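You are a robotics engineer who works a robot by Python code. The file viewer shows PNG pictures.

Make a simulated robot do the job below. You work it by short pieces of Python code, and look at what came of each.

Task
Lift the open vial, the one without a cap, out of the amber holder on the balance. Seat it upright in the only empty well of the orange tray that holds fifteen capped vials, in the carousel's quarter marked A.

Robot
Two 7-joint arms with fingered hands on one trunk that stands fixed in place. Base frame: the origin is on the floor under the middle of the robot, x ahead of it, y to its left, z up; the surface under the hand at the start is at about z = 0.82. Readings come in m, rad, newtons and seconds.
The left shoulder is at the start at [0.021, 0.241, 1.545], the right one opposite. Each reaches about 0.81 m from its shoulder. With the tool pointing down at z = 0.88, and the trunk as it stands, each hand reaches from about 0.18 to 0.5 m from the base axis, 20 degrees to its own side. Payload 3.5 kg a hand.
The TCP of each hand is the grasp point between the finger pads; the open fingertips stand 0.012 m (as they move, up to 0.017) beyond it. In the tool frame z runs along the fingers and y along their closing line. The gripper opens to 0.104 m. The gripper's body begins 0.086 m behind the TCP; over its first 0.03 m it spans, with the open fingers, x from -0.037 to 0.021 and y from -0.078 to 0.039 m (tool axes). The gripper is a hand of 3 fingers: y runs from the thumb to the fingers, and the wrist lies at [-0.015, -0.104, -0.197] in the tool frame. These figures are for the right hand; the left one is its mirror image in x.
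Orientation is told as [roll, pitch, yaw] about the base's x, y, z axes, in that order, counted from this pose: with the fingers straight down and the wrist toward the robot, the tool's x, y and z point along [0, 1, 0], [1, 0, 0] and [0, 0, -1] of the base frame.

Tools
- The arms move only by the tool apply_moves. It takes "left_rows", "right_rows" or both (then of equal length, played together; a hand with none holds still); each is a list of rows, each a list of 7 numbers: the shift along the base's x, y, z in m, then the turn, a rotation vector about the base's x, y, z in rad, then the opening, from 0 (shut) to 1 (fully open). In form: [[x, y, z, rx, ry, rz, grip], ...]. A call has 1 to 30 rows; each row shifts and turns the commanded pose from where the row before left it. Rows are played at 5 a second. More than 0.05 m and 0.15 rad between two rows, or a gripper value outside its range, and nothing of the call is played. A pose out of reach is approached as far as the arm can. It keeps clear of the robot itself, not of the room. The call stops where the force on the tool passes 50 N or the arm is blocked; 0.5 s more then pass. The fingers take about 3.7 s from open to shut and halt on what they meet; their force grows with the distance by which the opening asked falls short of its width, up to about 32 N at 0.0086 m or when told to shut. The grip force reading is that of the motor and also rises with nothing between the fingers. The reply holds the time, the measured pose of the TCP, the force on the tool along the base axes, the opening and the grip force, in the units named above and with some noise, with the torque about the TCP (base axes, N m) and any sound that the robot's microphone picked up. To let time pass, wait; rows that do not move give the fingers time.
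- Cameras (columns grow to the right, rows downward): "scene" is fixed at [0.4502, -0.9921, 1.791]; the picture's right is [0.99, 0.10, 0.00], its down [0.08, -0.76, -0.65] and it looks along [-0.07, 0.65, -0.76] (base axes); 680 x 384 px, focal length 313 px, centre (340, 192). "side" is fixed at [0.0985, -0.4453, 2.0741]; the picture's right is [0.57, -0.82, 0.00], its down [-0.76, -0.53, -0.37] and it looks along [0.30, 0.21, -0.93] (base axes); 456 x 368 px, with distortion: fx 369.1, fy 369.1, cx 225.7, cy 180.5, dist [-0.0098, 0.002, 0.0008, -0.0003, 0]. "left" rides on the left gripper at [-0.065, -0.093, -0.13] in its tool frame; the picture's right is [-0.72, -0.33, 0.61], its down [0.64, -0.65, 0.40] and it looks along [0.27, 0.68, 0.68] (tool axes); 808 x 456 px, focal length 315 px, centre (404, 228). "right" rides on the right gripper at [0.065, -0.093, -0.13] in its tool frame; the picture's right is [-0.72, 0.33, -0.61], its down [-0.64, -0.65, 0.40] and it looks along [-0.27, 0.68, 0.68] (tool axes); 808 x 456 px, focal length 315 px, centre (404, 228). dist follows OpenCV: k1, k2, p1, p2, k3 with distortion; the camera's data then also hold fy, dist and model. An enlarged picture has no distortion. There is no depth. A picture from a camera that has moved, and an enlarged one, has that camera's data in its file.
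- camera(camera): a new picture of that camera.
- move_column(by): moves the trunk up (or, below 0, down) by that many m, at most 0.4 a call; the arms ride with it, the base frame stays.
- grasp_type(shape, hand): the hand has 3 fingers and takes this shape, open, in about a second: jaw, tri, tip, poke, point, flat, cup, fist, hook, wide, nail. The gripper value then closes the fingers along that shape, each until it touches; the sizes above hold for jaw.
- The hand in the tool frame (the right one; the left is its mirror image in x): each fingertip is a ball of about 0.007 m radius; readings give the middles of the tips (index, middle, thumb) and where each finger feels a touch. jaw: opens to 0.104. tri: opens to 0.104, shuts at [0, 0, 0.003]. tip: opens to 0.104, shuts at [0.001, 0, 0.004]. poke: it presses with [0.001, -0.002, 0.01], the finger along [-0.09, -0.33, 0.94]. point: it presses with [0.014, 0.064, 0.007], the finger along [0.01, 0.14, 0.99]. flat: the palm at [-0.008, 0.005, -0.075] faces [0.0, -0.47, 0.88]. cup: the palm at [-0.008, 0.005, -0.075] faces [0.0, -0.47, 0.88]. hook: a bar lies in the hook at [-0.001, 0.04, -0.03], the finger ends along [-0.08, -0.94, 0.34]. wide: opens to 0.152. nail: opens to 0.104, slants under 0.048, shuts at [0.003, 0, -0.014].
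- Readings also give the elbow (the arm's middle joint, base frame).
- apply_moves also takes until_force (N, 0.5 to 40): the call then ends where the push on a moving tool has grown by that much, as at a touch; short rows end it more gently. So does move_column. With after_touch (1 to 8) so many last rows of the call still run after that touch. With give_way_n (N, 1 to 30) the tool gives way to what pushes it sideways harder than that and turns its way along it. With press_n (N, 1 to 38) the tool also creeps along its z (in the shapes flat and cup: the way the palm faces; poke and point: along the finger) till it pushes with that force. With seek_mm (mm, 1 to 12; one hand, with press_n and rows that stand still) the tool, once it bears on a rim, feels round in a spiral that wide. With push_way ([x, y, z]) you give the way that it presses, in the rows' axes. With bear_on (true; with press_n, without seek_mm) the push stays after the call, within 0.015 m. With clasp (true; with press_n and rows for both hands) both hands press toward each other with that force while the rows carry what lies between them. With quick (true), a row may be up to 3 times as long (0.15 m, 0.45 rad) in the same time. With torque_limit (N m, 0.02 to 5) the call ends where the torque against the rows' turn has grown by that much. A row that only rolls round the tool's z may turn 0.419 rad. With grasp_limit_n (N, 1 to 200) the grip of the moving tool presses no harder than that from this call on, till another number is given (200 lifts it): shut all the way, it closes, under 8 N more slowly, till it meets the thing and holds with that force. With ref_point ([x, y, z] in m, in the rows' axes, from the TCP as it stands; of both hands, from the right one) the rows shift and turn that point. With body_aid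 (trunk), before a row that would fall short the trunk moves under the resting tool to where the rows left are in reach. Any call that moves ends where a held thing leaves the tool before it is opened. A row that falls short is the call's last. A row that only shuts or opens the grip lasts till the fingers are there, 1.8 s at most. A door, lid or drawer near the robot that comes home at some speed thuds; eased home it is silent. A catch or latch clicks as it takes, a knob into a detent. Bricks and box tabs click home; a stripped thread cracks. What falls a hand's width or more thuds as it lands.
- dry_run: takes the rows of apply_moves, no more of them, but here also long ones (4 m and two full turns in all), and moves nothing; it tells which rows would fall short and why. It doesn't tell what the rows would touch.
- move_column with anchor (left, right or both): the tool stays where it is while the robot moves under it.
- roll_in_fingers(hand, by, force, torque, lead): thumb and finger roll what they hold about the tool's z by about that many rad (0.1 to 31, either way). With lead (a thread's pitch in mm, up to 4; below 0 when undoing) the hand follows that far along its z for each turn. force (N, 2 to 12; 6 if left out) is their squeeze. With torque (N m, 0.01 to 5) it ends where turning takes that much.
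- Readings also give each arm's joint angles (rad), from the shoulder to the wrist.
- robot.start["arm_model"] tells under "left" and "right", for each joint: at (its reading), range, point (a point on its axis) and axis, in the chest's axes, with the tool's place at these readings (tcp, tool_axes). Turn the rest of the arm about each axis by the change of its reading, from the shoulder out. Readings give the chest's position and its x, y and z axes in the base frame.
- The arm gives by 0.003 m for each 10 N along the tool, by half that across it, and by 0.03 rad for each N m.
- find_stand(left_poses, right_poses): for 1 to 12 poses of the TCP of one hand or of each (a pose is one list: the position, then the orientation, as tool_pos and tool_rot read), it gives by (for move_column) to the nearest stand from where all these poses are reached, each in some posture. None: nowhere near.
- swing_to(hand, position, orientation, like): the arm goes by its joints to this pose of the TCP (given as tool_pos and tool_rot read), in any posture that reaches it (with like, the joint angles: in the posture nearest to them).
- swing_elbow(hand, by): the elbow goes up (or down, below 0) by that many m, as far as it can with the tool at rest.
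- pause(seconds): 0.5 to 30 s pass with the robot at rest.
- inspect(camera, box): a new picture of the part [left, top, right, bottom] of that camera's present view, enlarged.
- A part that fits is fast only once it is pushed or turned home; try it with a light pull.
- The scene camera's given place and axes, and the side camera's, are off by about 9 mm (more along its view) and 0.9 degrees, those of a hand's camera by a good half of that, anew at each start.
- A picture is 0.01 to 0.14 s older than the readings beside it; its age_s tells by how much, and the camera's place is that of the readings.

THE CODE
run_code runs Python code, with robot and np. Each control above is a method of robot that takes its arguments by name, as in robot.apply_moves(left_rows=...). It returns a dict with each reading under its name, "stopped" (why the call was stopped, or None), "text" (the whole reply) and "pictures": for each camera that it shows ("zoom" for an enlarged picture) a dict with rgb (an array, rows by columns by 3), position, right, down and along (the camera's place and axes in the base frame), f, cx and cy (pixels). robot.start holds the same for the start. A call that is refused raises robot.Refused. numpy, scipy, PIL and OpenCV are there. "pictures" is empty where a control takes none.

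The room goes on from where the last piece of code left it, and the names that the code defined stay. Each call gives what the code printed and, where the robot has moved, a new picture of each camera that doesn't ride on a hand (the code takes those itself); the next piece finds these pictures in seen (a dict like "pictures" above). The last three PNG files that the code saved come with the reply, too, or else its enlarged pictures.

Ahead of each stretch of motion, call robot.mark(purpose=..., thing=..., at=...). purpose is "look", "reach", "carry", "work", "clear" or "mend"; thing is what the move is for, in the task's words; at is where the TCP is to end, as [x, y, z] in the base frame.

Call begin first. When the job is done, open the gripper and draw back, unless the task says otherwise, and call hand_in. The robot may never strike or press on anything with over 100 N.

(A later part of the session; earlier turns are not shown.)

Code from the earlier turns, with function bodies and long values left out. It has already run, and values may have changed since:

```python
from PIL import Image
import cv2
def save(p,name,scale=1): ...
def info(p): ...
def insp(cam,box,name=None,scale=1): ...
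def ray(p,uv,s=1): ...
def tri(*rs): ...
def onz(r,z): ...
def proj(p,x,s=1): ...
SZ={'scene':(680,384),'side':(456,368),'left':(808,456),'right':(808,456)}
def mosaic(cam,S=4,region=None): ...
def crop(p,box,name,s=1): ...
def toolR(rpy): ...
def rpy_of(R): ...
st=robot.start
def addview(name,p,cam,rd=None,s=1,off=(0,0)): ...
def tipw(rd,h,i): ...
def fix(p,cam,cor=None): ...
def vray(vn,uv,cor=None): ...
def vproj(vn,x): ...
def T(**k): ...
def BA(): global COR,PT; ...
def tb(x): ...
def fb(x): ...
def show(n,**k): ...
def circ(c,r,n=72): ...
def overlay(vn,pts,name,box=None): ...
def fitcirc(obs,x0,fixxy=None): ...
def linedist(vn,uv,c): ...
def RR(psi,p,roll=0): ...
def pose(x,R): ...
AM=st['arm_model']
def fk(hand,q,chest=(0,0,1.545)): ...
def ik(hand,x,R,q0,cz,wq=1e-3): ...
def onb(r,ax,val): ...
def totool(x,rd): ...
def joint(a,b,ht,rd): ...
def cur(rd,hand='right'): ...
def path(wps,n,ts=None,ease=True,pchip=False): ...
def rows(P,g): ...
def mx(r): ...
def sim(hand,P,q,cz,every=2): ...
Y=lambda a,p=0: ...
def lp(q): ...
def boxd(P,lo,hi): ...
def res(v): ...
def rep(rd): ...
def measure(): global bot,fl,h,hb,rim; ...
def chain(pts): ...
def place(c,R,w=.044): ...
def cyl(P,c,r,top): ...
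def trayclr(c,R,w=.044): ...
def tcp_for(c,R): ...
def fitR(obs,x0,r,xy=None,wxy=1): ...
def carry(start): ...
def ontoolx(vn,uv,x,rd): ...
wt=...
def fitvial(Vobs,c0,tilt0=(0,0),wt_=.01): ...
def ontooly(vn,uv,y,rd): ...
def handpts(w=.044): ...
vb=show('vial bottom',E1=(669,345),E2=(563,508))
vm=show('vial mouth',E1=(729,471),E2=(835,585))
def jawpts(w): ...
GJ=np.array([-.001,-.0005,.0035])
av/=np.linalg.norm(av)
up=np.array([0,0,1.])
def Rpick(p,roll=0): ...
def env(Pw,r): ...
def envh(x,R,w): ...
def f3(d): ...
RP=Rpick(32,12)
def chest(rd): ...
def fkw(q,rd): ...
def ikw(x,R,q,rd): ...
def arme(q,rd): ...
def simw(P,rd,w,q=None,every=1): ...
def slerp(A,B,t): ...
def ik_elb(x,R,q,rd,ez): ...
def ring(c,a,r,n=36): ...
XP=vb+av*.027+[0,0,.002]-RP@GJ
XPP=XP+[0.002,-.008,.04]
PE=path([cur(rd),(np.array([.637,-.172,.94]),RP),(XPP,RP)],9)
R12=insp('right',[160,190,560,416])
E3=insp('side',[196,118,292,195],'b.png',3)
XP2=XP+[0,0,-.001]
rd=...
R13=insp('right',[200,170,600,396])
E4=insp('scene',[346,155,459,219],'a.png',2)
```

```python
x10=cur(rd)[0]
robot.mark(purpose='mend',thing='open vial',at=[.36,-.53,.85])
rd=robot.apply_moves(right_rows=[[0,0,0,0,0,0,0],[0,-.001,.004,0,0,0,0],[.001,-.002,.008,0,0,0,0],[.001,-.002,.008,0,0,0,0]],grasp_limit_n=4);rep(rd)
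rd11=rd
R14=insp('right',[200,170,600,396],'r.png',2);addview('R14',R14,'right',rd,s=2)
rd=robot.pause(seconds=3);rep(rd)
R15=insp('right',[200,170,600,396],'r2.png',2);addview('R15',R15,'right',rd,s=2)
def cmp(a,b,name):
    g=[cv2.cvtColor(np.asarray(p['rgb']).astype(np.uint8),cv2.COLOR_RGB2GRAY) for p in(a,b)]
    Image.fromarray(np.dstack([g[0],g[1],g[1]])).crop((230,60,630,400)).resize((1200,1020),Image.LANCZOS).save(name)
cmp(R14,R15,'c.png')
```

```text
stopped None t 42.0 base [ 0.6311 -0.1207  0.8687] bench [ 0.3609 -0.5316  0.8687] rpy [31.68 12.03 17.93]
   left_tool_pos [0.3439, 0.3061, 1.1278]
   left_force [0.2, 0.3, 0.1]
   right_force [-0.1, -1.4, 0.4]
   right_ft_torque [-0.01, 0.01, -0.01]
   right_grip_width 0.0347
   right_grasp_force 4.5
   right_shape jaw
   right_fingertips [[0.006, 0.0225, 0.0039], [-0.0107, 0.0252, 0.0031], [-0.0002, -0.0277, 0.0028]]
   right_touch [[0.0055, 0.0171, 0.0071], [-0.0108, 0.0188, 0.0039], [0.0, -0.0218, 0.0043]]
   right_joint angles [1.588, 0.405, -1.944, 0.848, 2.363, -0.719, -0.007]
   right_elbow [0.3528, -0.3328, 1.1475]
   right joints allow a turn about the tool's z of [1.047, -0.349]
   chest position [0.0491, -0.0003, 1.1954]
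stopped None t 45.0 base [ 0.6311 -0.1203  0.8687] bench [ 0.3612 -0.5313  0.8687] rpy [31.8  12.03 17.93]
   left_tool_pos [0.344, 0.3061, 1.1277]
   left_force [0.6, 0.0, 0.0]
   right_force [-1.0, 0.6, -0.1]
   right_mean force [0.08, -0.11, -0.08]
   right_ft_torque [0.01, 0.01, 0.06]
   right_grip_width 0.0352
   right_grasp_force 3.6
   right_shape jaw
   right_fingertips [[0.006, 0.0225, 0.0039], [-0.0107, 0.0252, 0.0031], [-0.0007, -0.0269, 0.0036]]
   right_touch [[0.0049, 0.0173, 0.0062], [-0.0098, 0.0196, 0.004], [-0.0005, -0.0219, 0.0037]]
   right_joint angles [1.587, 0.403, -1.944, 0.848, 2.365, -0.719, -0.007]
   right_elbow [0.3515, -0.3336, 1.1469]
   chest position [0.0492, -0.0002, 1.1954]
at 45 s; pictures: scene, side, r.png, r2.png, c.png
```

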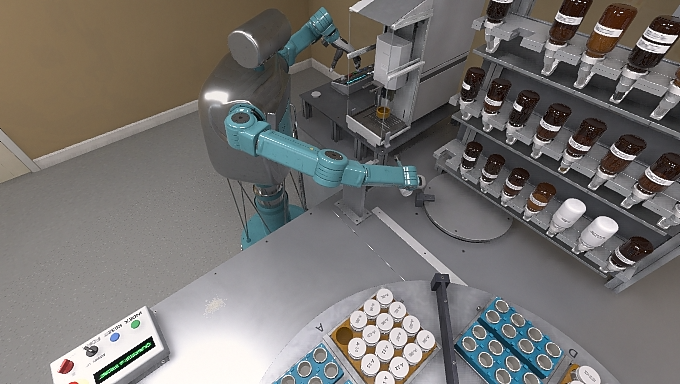

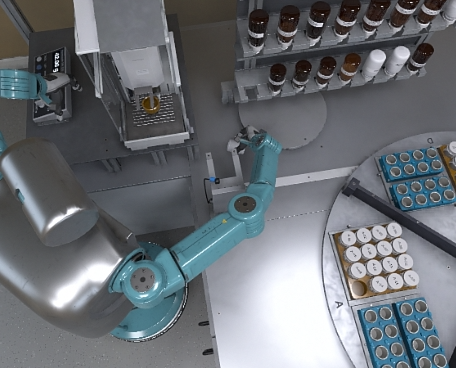

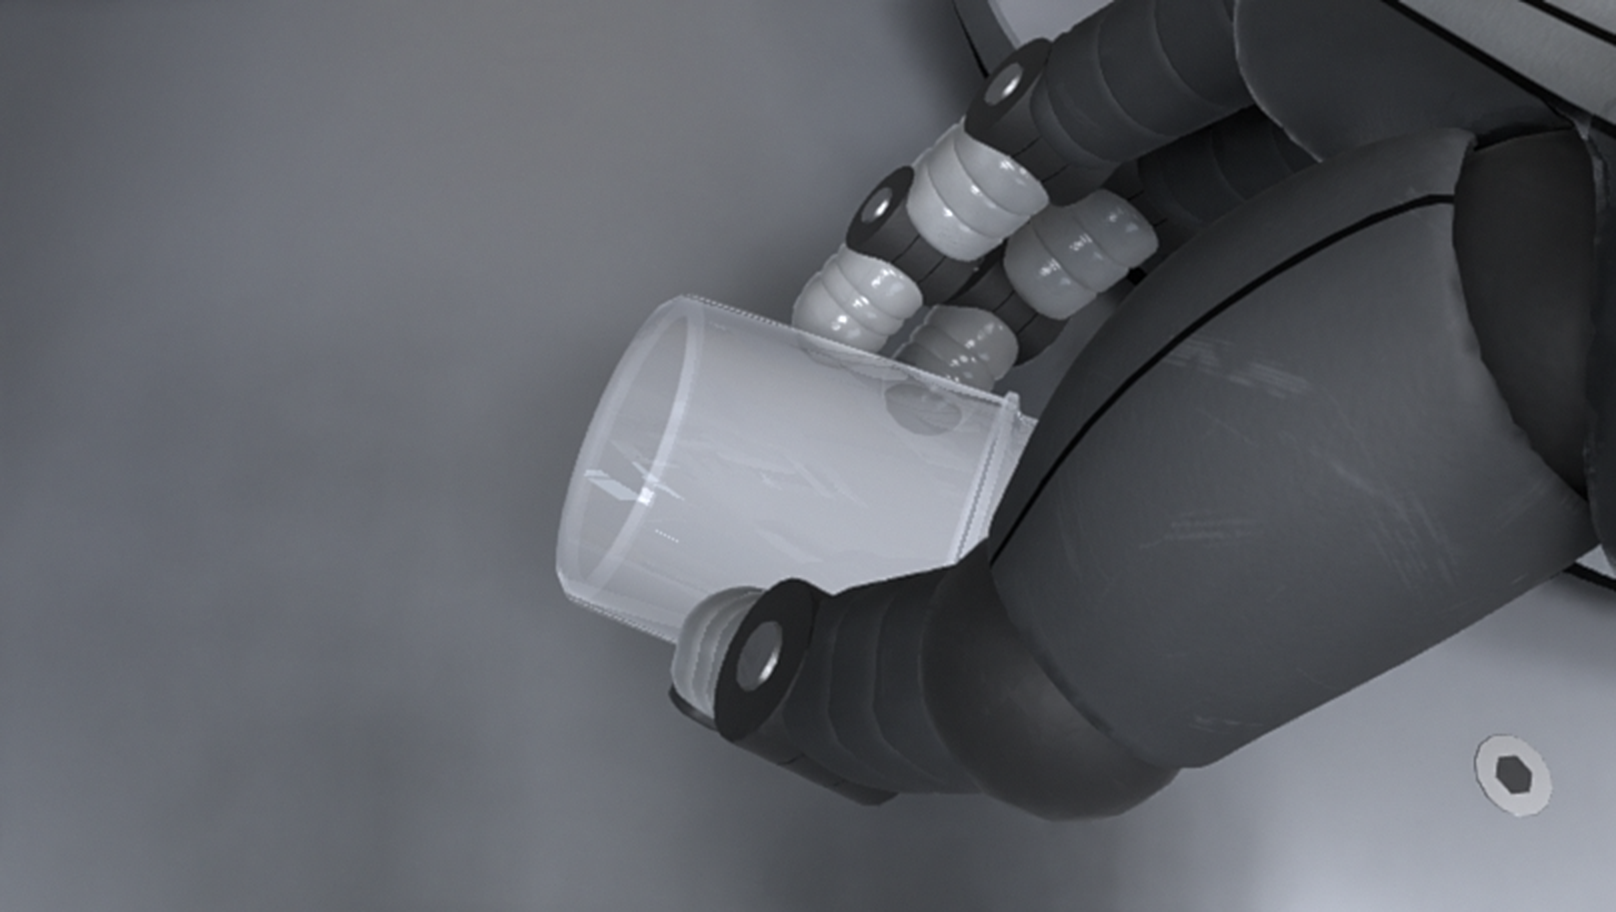

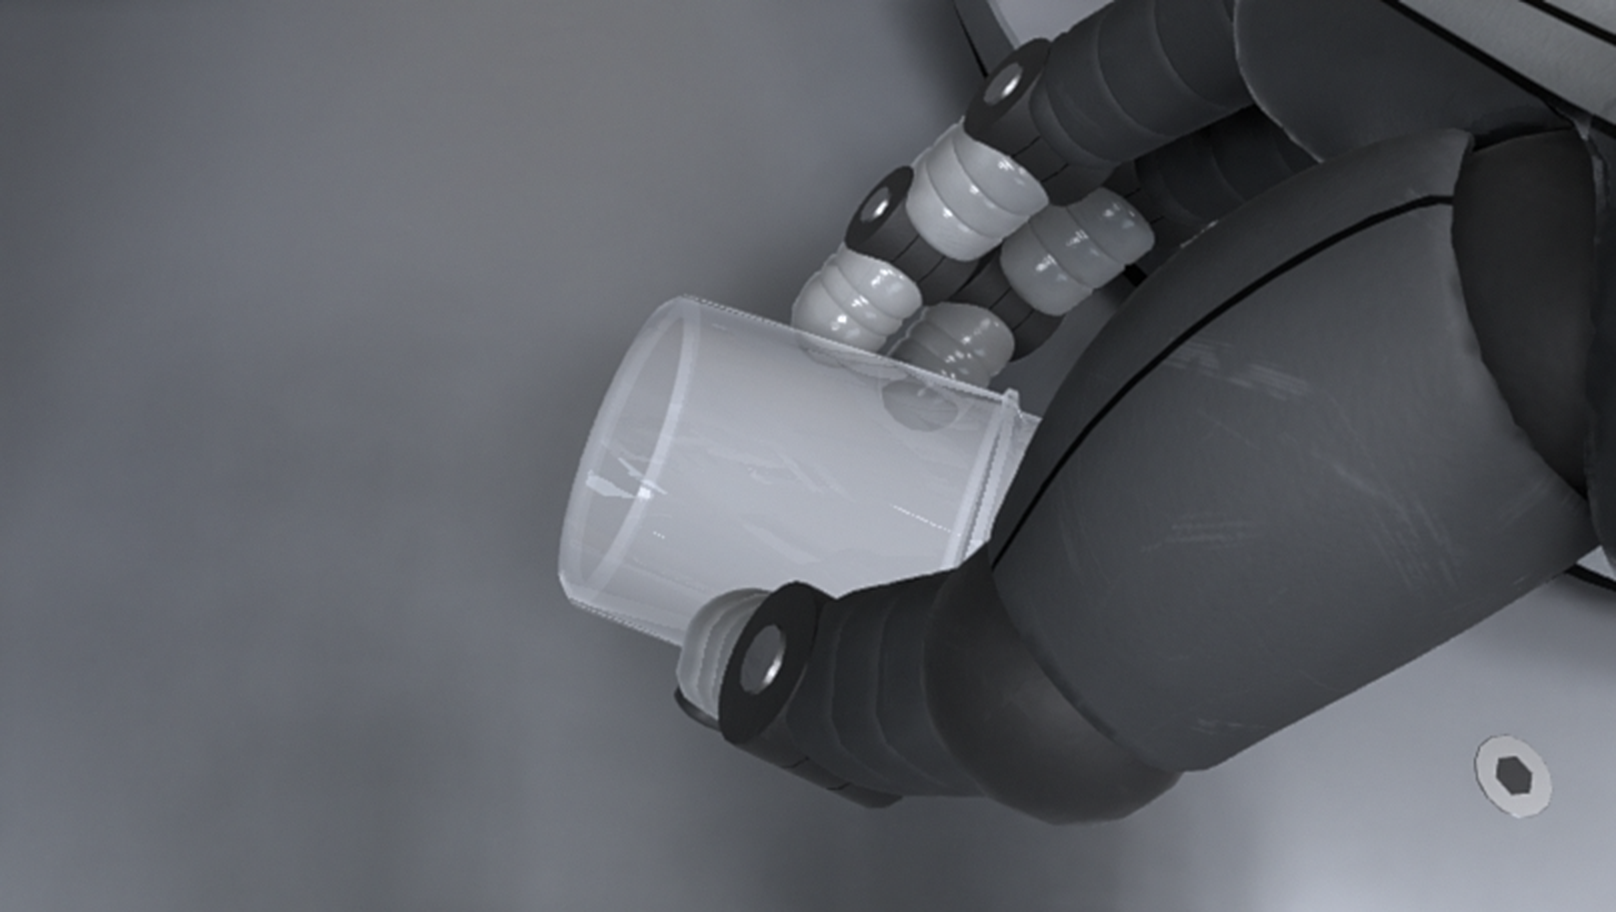

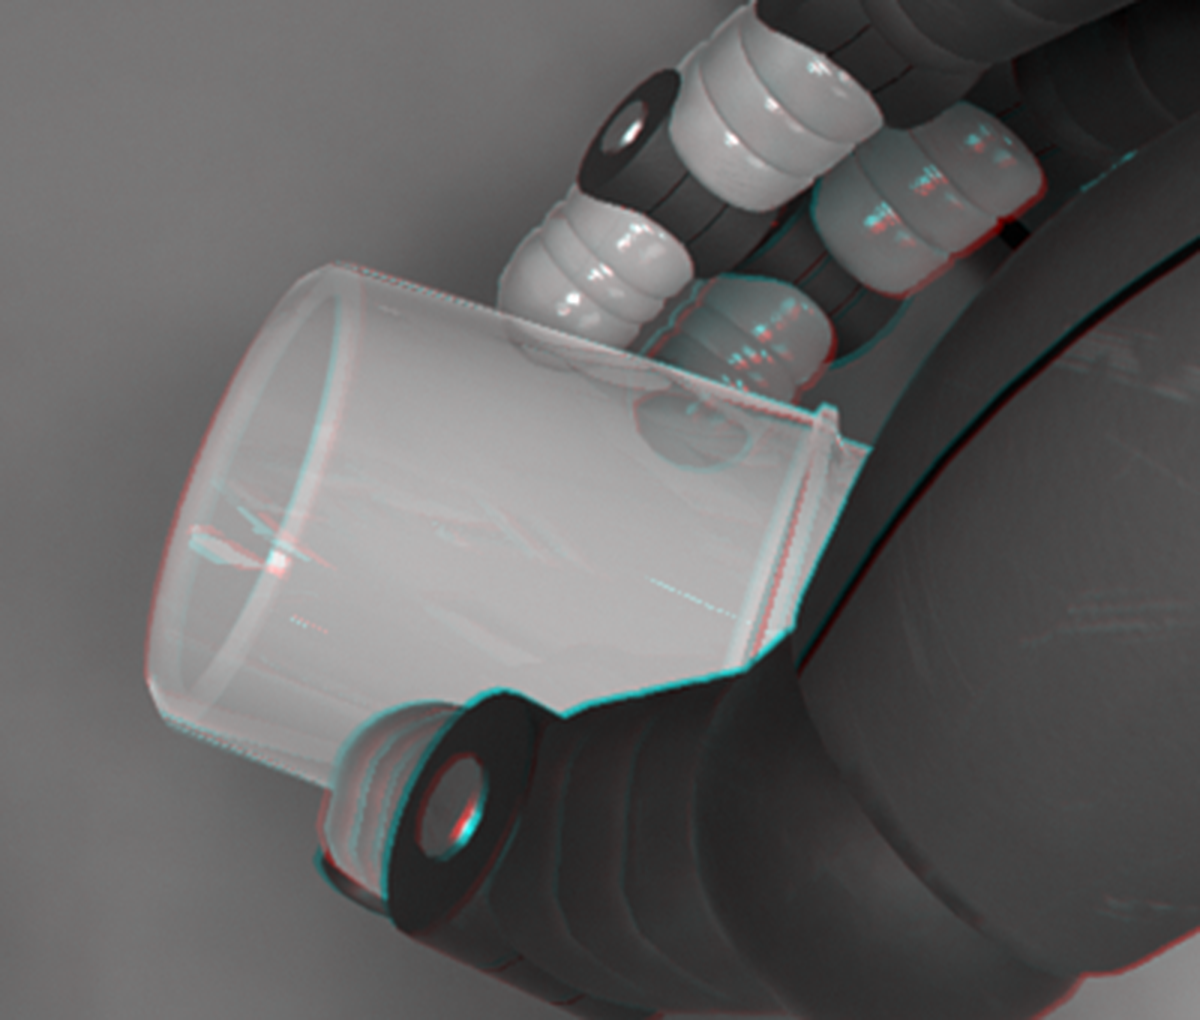

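```python
E5=insp('scene',[346,155,459,219],'a.png',2);addview('E5',E5,'scene',s=2)
E6=insp('side',[196,118,272,179],'b.png',3);addview('E6',E6,'side',s=3)
rgR=np.array(AM['right']['range'])
def trial(P,q,w):
    Q=[];E=[];C={}
    for x,R in P:
        q,e=ikw(x,R,q,rd);Q.append(q);E.append(e)
        for k,v in list(envh(x,R,w).items())+[('A'+k,v) for k,v in arme(q,rd).items()]: C[k]=min(C.get(k,1),v)
    Q=np.array(Q);print('   err',round(max(E),4),'margin',np.minimum(Q-rgR[:,0],rgR[:,1]-Q).min(0).round(2),'min|q6|',np.abs(Q[:,5]).min().round(2),'step',np.abs(np.diff(Q,axis=0)).max().round(2),'q',q.round(2),'elb',fkw(q,rd)[2][3].round(2),f3(C));return q
for S,psi in [((.48,-.47),120),((.48,-.47),145),((.55,-.42),140),((.40,-.52),110),((.40,-.52),135)]:
    RS=RR(psi,148);XS=np.array([*S,.875]);R_=cur(rd)[1]
    P1=path([cur(rd),(np.array([.63,-.16,.91]),R_),(np.array([.61,-.26,.91]),R_),((XS+[.61,-.26,.92])/2+[.02,-.02,0],slerp(R_,RS,.35)),(XS,RS)],30)
    print(S,psi);q=trial(P1,np.array(rd['right_joint angles']),.04)
    P2=path([(XS,RS),(XS,RR(psi-60,95)),(XS,RR(psi-100,50))],16);q=trial(P2,q,.07)
    P3=path([P2[-1],(np.array([*wt[:2],.98]),RR(-5,50)),(np.array([*wt[:2],.9]),RR(-5,50))],10,pchip=True);q=trial(P3,q,.04)
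```

```text
(0.48, -0.47) 120
   err 0.0 margin [1.15 0.81 0.52 0.44 0.48 1.   2.19] min|q6| 0.66 step 0.21 q [ 1.45  1.39 -2.05  2.08 -0.28 -1.    0.81] elb [ 0.14 -0.53  1.16] {'prong': 0.025, 'block': 0.012, 'table': 0.025, 'rack': 0.053, 'Aprong': 0.059, 'Astand': 0.034}
   err 0.0 margin [1.45 1.06 0.52 0.43 2.16 0.85 0.26] min|q6| 0.92 step 0.24 q [ 1.03  1.5  -1.52  2.05  0.12 -0.95  2.74] elb [ 0.11 -0.54  1.16] {'stand': 0.057, 'table': 0.036, 'car': 0.036, 'car2': 0.055}
   err 0.0 margin [1.87 0.79 1.05 0.46 2.18 1.05 0.26] min|q6| 0.65 step 0.15 q [ 1.    1.64 -1.44  1.52  0.45 -0.65  2.65] elb [ 0.08 -0.54  1.19] {'table': 0.036, 'car': 0.028, 'car2': -0.042}
(0.48, -0.47) 145
   err 0.0 margin [1.13 0.81 0.48 0.55 0.46 1.11 1.92] min|q6| 0.32 step 0.28 q [ 1.4   1.57 -2.01  1.96 -0.84 -0.4   1.08] elb [ 0.09 -0.54  1.17] {'prong': 0.025, 'block': 0.012, 'table': 0.025, 'rack': 0.053, 'Aprong': 0.059, 'Astand': 0.034}
   err 0.0 margin [1.35 0.97 0.56 0.5  1.93 1.26 0.53] min|q6| 0.34 step 0.32 q [ 1.42  1.6  -1.91  1.87  0.09 -0.34  2.47] elb [ 0.09 -0.54  1.18] {'table': 0.036, 'car': 0.033, 'car2': 0.049}
   err 0.0 margin [1.54 0.77 0.65 0.61 2.18 1.21 0.4 ] min|q6| 0.34 step 0.16 q [ 1.37  1.65 -1.78  1.52  0.45 -0.67  2.6 ] elb [ 0.07 -0.54  1.19] {'table': 0.036, 'car': 0.028, 'car2': -0.042}
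(0.55, -0.42) 140
   err 0.0 margin [1.17 0.81 0.51 0.62 0.47 1.11 2.33] min|q6| 0.48 step 0.25 q [ 1.24  1.31 -1.73  1.89 -0.34 -0.58  0.67] elb [ 0.16 -0.52  1.14] {'prong': 0.025, 'stand': 0.056, 'block': 0.012, 'table': 0.025, 'rack': 0.053, 'Aprong': 0.059, 'Astand': 0.034}
   err 0.0 margin [1.6  1.26 0.83 0.61 2.05 1.02 0.94] min|q6| 0.58 step 0.22 q [ 0.47  1.26 -0.71  1.82  0.37 -0.68  2.06] elb [ 0.13 -0.52  1.1 ] {'prong': 0.045, 'stand': 0.026, 'table': 0.036, 'car': 0.054, 'Astand': 0.058}
   err 0.0 margin [1.37 0.7  1.69 0.62 2.19 1.3  0.26] min|q6| 0.63 step 0.23 q [ 0.36  1.67 -0.88  1.52  0.43 -0.63  2.74] elb [ 0.09 -0.54  1.2 ] {'table': 0.036, 'car': 0.028, 'car2': -0.042}
(0.4, -0.52) 110
   err 0.0 margin [1.12 0.81 0.44 0.31 0.46 0.9  2.11] min|q6| 0.71 step 0.2 q [ 1.43  1.59 -2.13  2.2  -0.36 -1.11  0.9 ] elb [ 0.08 -0.54  1.17] {'prong': 0.026, 'block': 0.012, 'table': 0.025, 'rack': 0.053, 'Aprong': 0.059, 'Astand': 0.034}
   err 0.0 margin [1.45 0.83 0.44 0.31 2.21 0.81 0.13] min|q6| 0.94 step 0.24 q [ 1.51  1.73 -2.1   2.18  0.02 -1.01  2.88] elb [ 0.04 -0.54  1.18] {'table': 0.036, 'car': 0.033, 'car2': 0.047}
   err 0.0 margin [1.46 0.73 0.47 0.33 2.19 1.   0.13] min|q6| 0.67 step 0.15 q [ 1.39  1.65 -1.8   1.52  0.45 -0.67  2.6 ] elb [ 0.07 -0.54  1.18] {'table': 0.036, 'car': 0.028, 'car2': -0.042}
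(0.4, -0.52) 135
   err 0.0 margin [0.85 0.58 0.02 0.42 0.46 1.11 2.4 ] min|q6| 0.31 step 0.22 q [ 2.05  1.99 -2.55  2.08 -0.57 -0.31  0.6 ] elb [-0.02 -0.52  1.13] {'prong': 0.026, 'block': 0.012, 'table': 0.025, 'rack': 0.053, 'Aprong': 0.059, 'Astand': 0.034}
   err 0.0 margin [0.67 0.42 0.02 0.36 2.02 1.18 1.41] min|q6| 0.31 step 0.22 q [ 2.3   2.15 -2.5   2.    0.6  -0.52  1.59] elb [-0.04 -0.5   1.09] {'table': 0.036, 'car': 0.027, 'car2': 0.044}
   err 0.0 margin [0.56 0.42 0.04 0.51 2.22 1.05 0.56] min|q6| 0.52 step 0.19 q [ 2.24  1.71 -2.53  1.52  0.46 -0.72  2.44] elb [ 0.06 -0.54  1.16] {'table': 0.036, 'car': 0.028, 'car2': -0.042}
at 45 s; pictures: a.png, b.png
```

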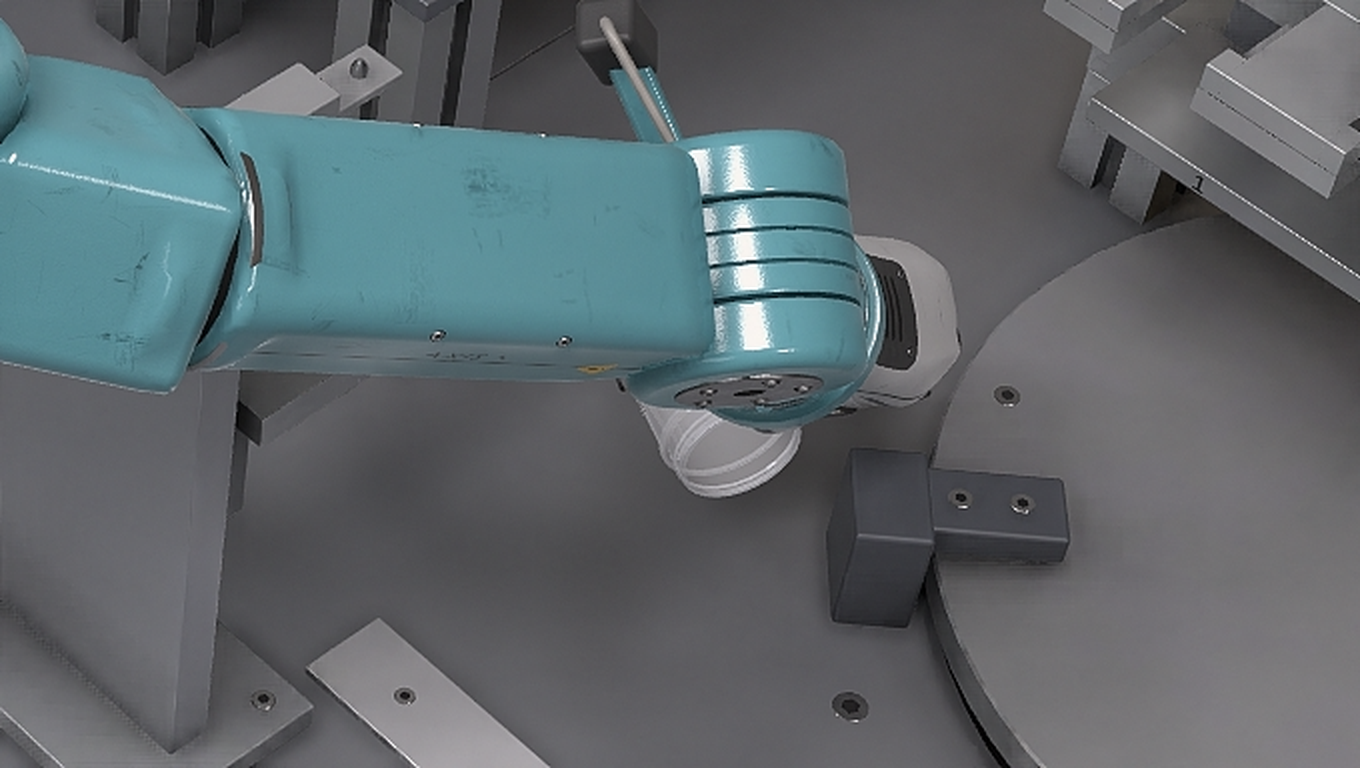

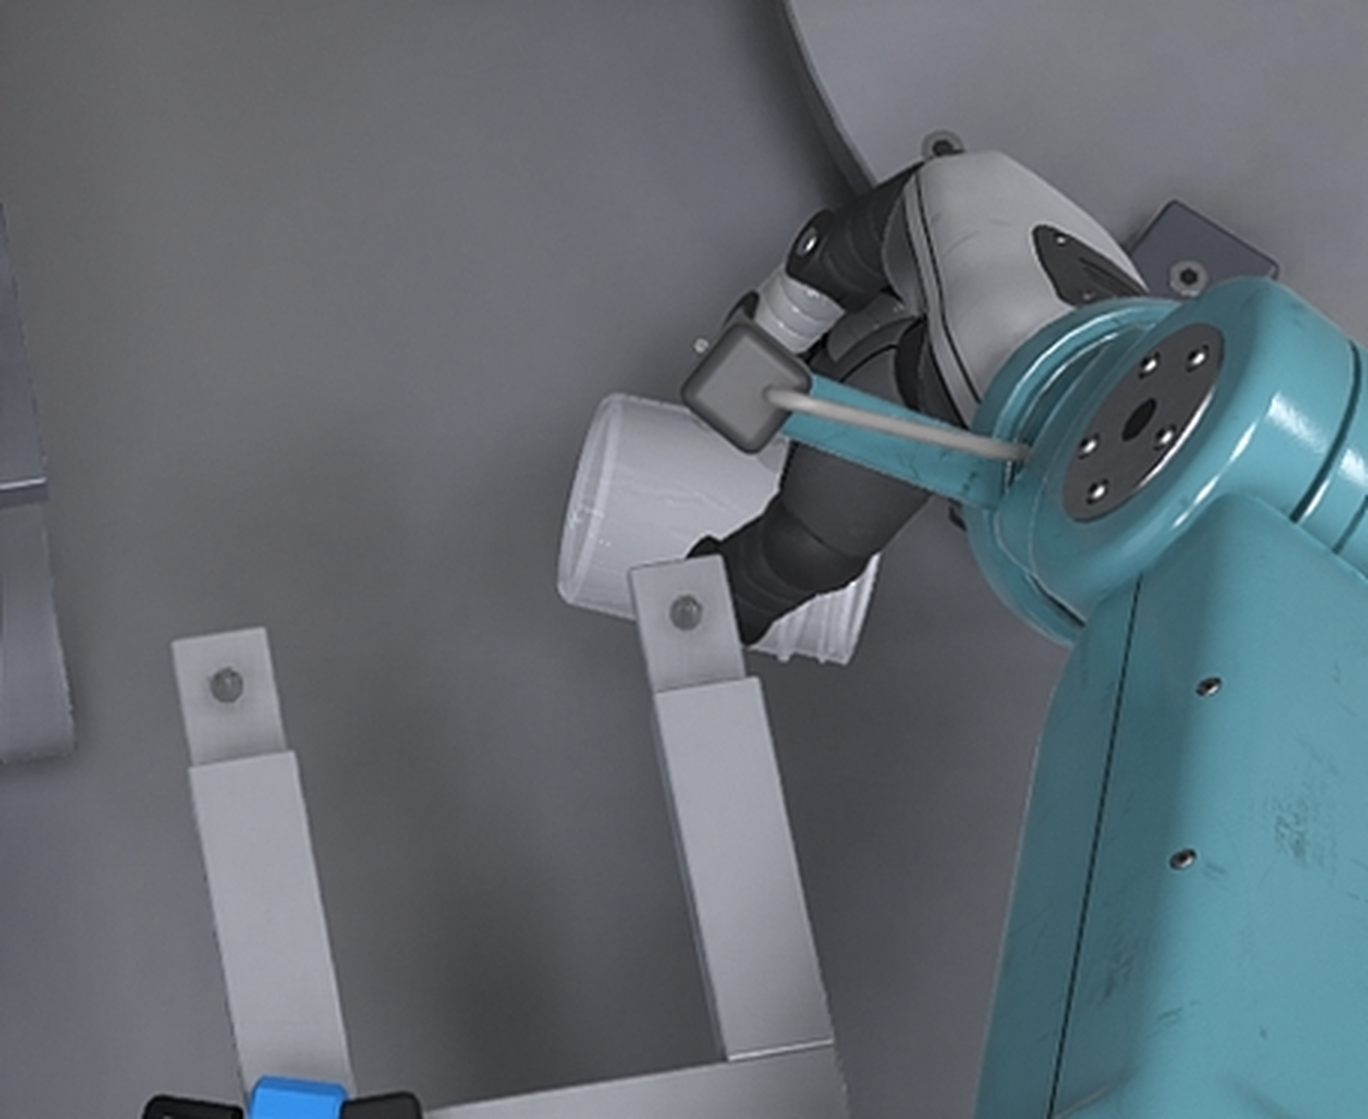

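```python
RS=RR(130,148);XS=np.array([.47,-.48,.868]);R_=cur(rd)[1]
P1=path([cur(rd),(np.array([.63,-.16,.91]),R_),(np.array([.61,-.26,.912]),slerp(R_,RS,.06)),(np.array([.555,-.385,.895]),slerp(R_,RS,.45)),(XS,RS)],30,ts=[0,.13,.33,.64,1],pchip=True)
r_=rows(P1,0);print(mx(r_));q=trial(P1,np.array(rd['right_joint angles']),.04)
t_=robot.dry_run(right_rows=r_)['text'];print(t_);assert t_.startswith('every row') and mx(r_)[1]<.14
assert min(min(envh(x,R,.04).values()) for x,R in P1)>.01
robot.mark(purpose='mend',thing='open vial',at=[.47,-.48,.851])
rd=robot.apply_moves(right_rows=r_);rep(rd);rd12=rd;print([l for l in rd['text'].split('\n') if 'heard' in l])
R16=insp('right',[200,170,600,396],'r.png',2);addview('R16',R16,'right',rd,s=2)
def zoomat(cam,x,name,vn,k=1):
    p=fix(dict(st['pictures'][cam]),cam);u,v=proj(p,x);w,h_=((113,64) if cam=='scene' else (76,61));w*=k;h_*=k;W_,H_=SZ[cam]
    l=int(np.clip(u-w/2,0,W_-w));t=int(np.clip(v-h_/2,0,H_-h_));s=2 if cam=='scene' else 3
    z=insp(cam,[l,t,int(l+w),int(t+h_)],name,s);addview(vn,z,cam,s=s);return z
zoomat('scene',cur(rd)[0],'a.png','G1');zoomat('side',cur(rd)[0],'b.png','G2');
```

```text
(np.float64(0.0221), np.float64(0.11))
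   err 0.0 margin [1.13 0.81 0.48 0.47 0.5  1.19 2.13] min|q6| 0.58 step 0.19 q [ 1.33  1.51 -1.97  2.04 -0.5  -0.74  0.87] elb [ 0.11 -0.54  1.17] {'prong': 0.023, 'stand': 0.049, 'block': 0.015, 'table': 0.025, 'rack': 0.053, 'Aprong': 0.059, 'Astand': 0.034}
every row is in reach
right fingertips at the last pose, as now bent (base frame): [[0.488, -0.467, 0.86], [0.495, -0.472, 0.875], [0.451, -0.502, 0.867]]
stopped None t 51.4 base [ 0.4694 -0.481   0.8671] bench [-0.0082 -0.672   0.8671] rpy [-58.16   0.23  39.99]
   left_tool_pos [0.3438, 0.306, 1.1277]
   left_force [-0.2, 0.3, 0.2]
   right_force [-0.3, 0.3, 0.5]
   right_ft_torque [0.01, 0.02, 0.01]
   right_grip_width 0.0357
   right_grasp_force 4.3
   right_shape jaw
   right_fingertips [[0.006, 0.0225, 0.0039], [-0.0107, 0.0252, 0.0031], [-0.0007, -0.0274, 0.0031]]
   right_touch [[0.0048, 0.0182, 0.0058], [-0.0101, 0.0189, 0.0038], [0.0005, -0.0219, 0.0022]]
   right_joint angles [1.475, 1.499, -2.124, 2.033, -0.506, -0.745, 0.894]
   right_elbow [0.1075, -0.5399, 1.1667]
   right joints allow a turn about the tool's z of [6.283, -4.014]
   chest position [0.0481, 0.0002, 1.1952]
[]
at 51 s; pictures: scene, side, r.png, a.png, b.png
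```

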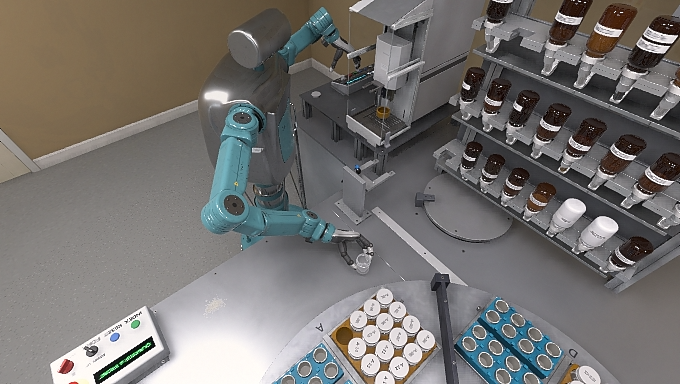

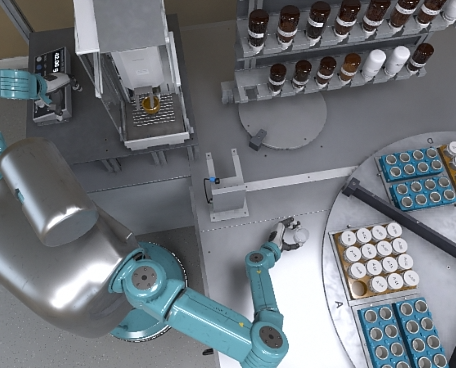

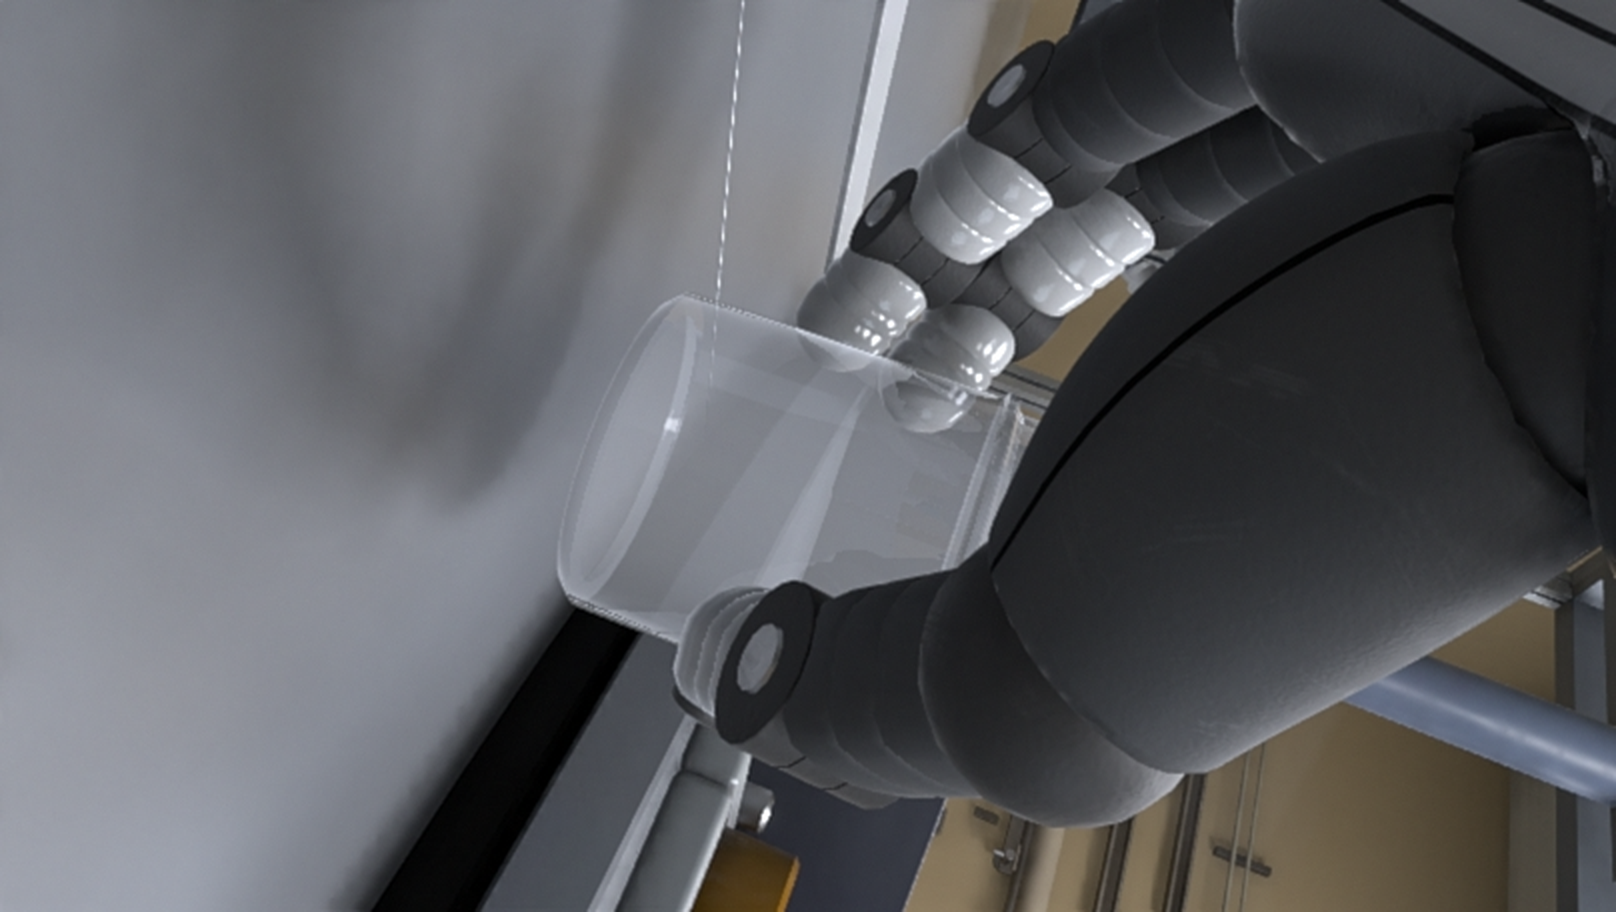

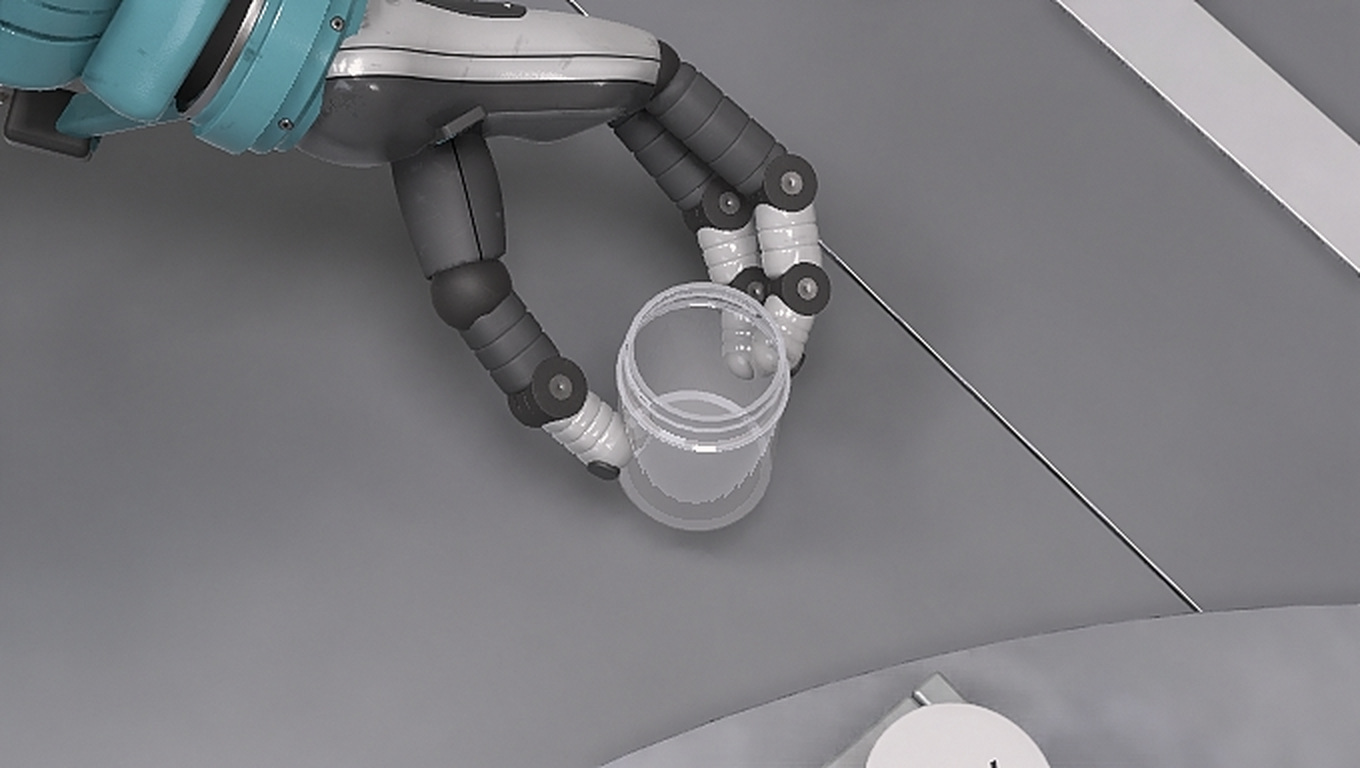

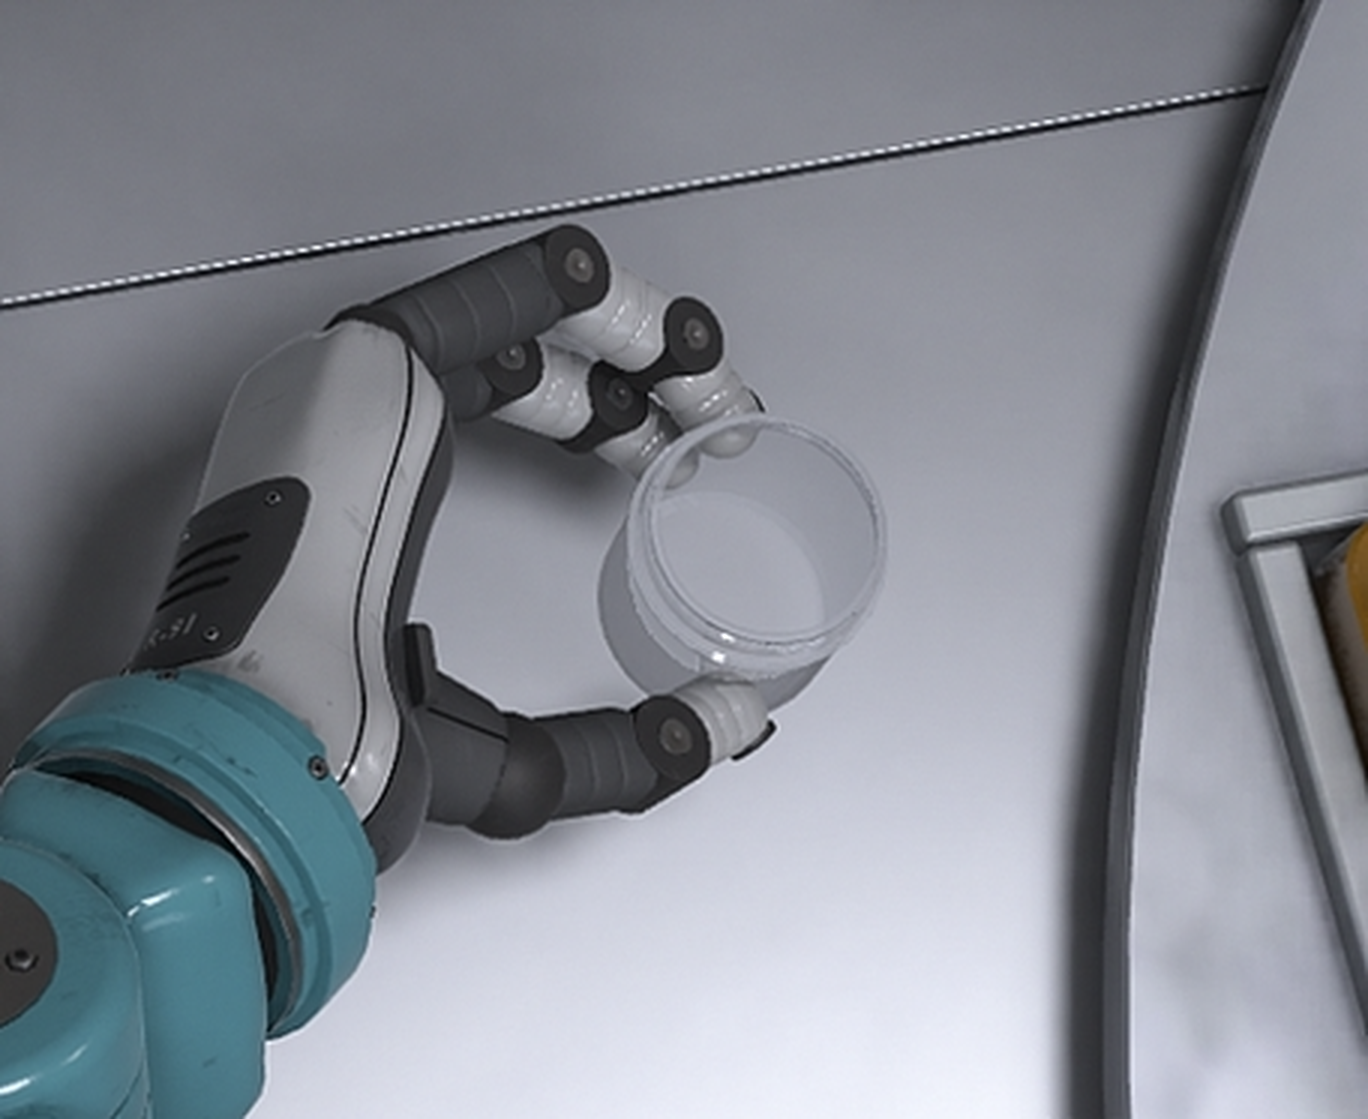

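```python
Vobs=dict(rim={'G1':[(623,352),(648,302),(702,282),(762,305),(784,356),(760,407),(703,427),(645,403)],'G2':[(643,520),(680,440),(760,414),(845,450),(879,535),(845,613),(765,645),(680,610)]},
 bot={'G1':[(618,465),(640,510),(695,530),(750,509),(772,462)],'G2':[(598,600),(612,550),(625,678),(790,700),(825,660)],'R16':[(558,560),(570,485),(605,400),(645,332),(680,297)]})
c,ax=fitvial(Vobs,cur(rd)[0]+[0,0,-.027]);print(np.degrees(np.arccos(ax[2])))
print(T(G1=(703,354),G2=(761,529)),T(G1=(694,460),G2=(716,608)))
for n,a,b in [('mPIP',(791,182),(579,265)),('mDIP',(807,288),(693,332)),('iPIP',(729,203),(511,352)),('iDIP',(756,290),(618,392)),('tIP',(560,386),(674,735))]:
    x,e=T(G1=a,G2=b);print(n,totool(x,rd),e)
```

```text
foot [ 0.4752 -0.4902  0.841 ] [-0.0106 -0.6827  0.841 ] axis [-0.0199  0.0232  0.9995] 0.0022
1.7550089218531066
(array([ 0.4746, -0.4878,  0.8981]), [0.0003, 0.0003]) (array([ 0.4748, -0.4905,  0.8427]), [0.0003, 0.0003])
mPIP [-0.0216  0.0499 -0.0344] [0.0001, 0.0001]
mDIP [-0.0201  0.0395 -0.0072] [0.0002, 0.0002]
iPIP [-0.0017  0.0387 -0.0357] [0.0003, 0.0003]
iDIP [-0.0026  0.0327 -0.0114] [0.0001, 0.0001]
tIP [-0.0109 -0.0339 -0.0192] [0.0002, 0.0002]
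at 51 s; pictures: none, as the robot has not moved
```

```python
ax=np.array([-.014,.032,1]);rv=np.cross(ax,up)
r_=[[0,0,-.004,*map(float,rv/3),0]]*3+[[0,0,-.002,0,0,0,0]]*2+[[0,0,-.001,0,0,0,0]]*5
rd=robot.apply_moves(right_rows=r_,until_force=2.5);rep(rd);print(cur(rd)[0]-cur(rd12)[0])
R17=insp('right',[200,170,600,396],'r.png',2);addview('R17',R17,'right',rd,s=2)
```

```text
stopped stopped in row 10 (right hand): the force on the tool changed by as much as was asked; the commanded pose now lies on the row's line, as far along as the tool got t 54.1 base [ 0.4688 -0.4805  0.8468] bench [-0.0083 -0.6713  0.8468] rpy [-56.09  -0.63  39.82]
   left_tool_pos [0.3437, 0.3061, 1.1277]
   left_force [0.7, 0.8, 0.6]
   right_force [0.2, 0.5, 0.9]
   right_ft_torque [0.04, -0.02, 0.01]
   right_grip_width 0.0358
   right_grasp_force 3.9
   right_shape jaw
   right_fingertips [[0.006, 0.0225, 0.0039], [-0.0107, 0.0252, 0.0031], [-0.0013, -0.0273, 0.0024]]
   right_touch [[0.0032, 0.0184, 0.0049], [-0.0103, 0.0193, 0.0034], [0.0003, -0.022, 0.0029]]
   right_joint angles [1.435, 1.464, -2.126, 1.979, -0.553, -0.73, 0.991]
   right_elbow [0.1198, -0.5364, 1.1604]
   right joints allow a turn about the tool's z of [6.283, -0.349]
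   chest position [0.048, 0.0003, 1.1952]
[-0.0006  0.0005 -0.0203]
at 54 s; pictures: scene, side, r.png
```

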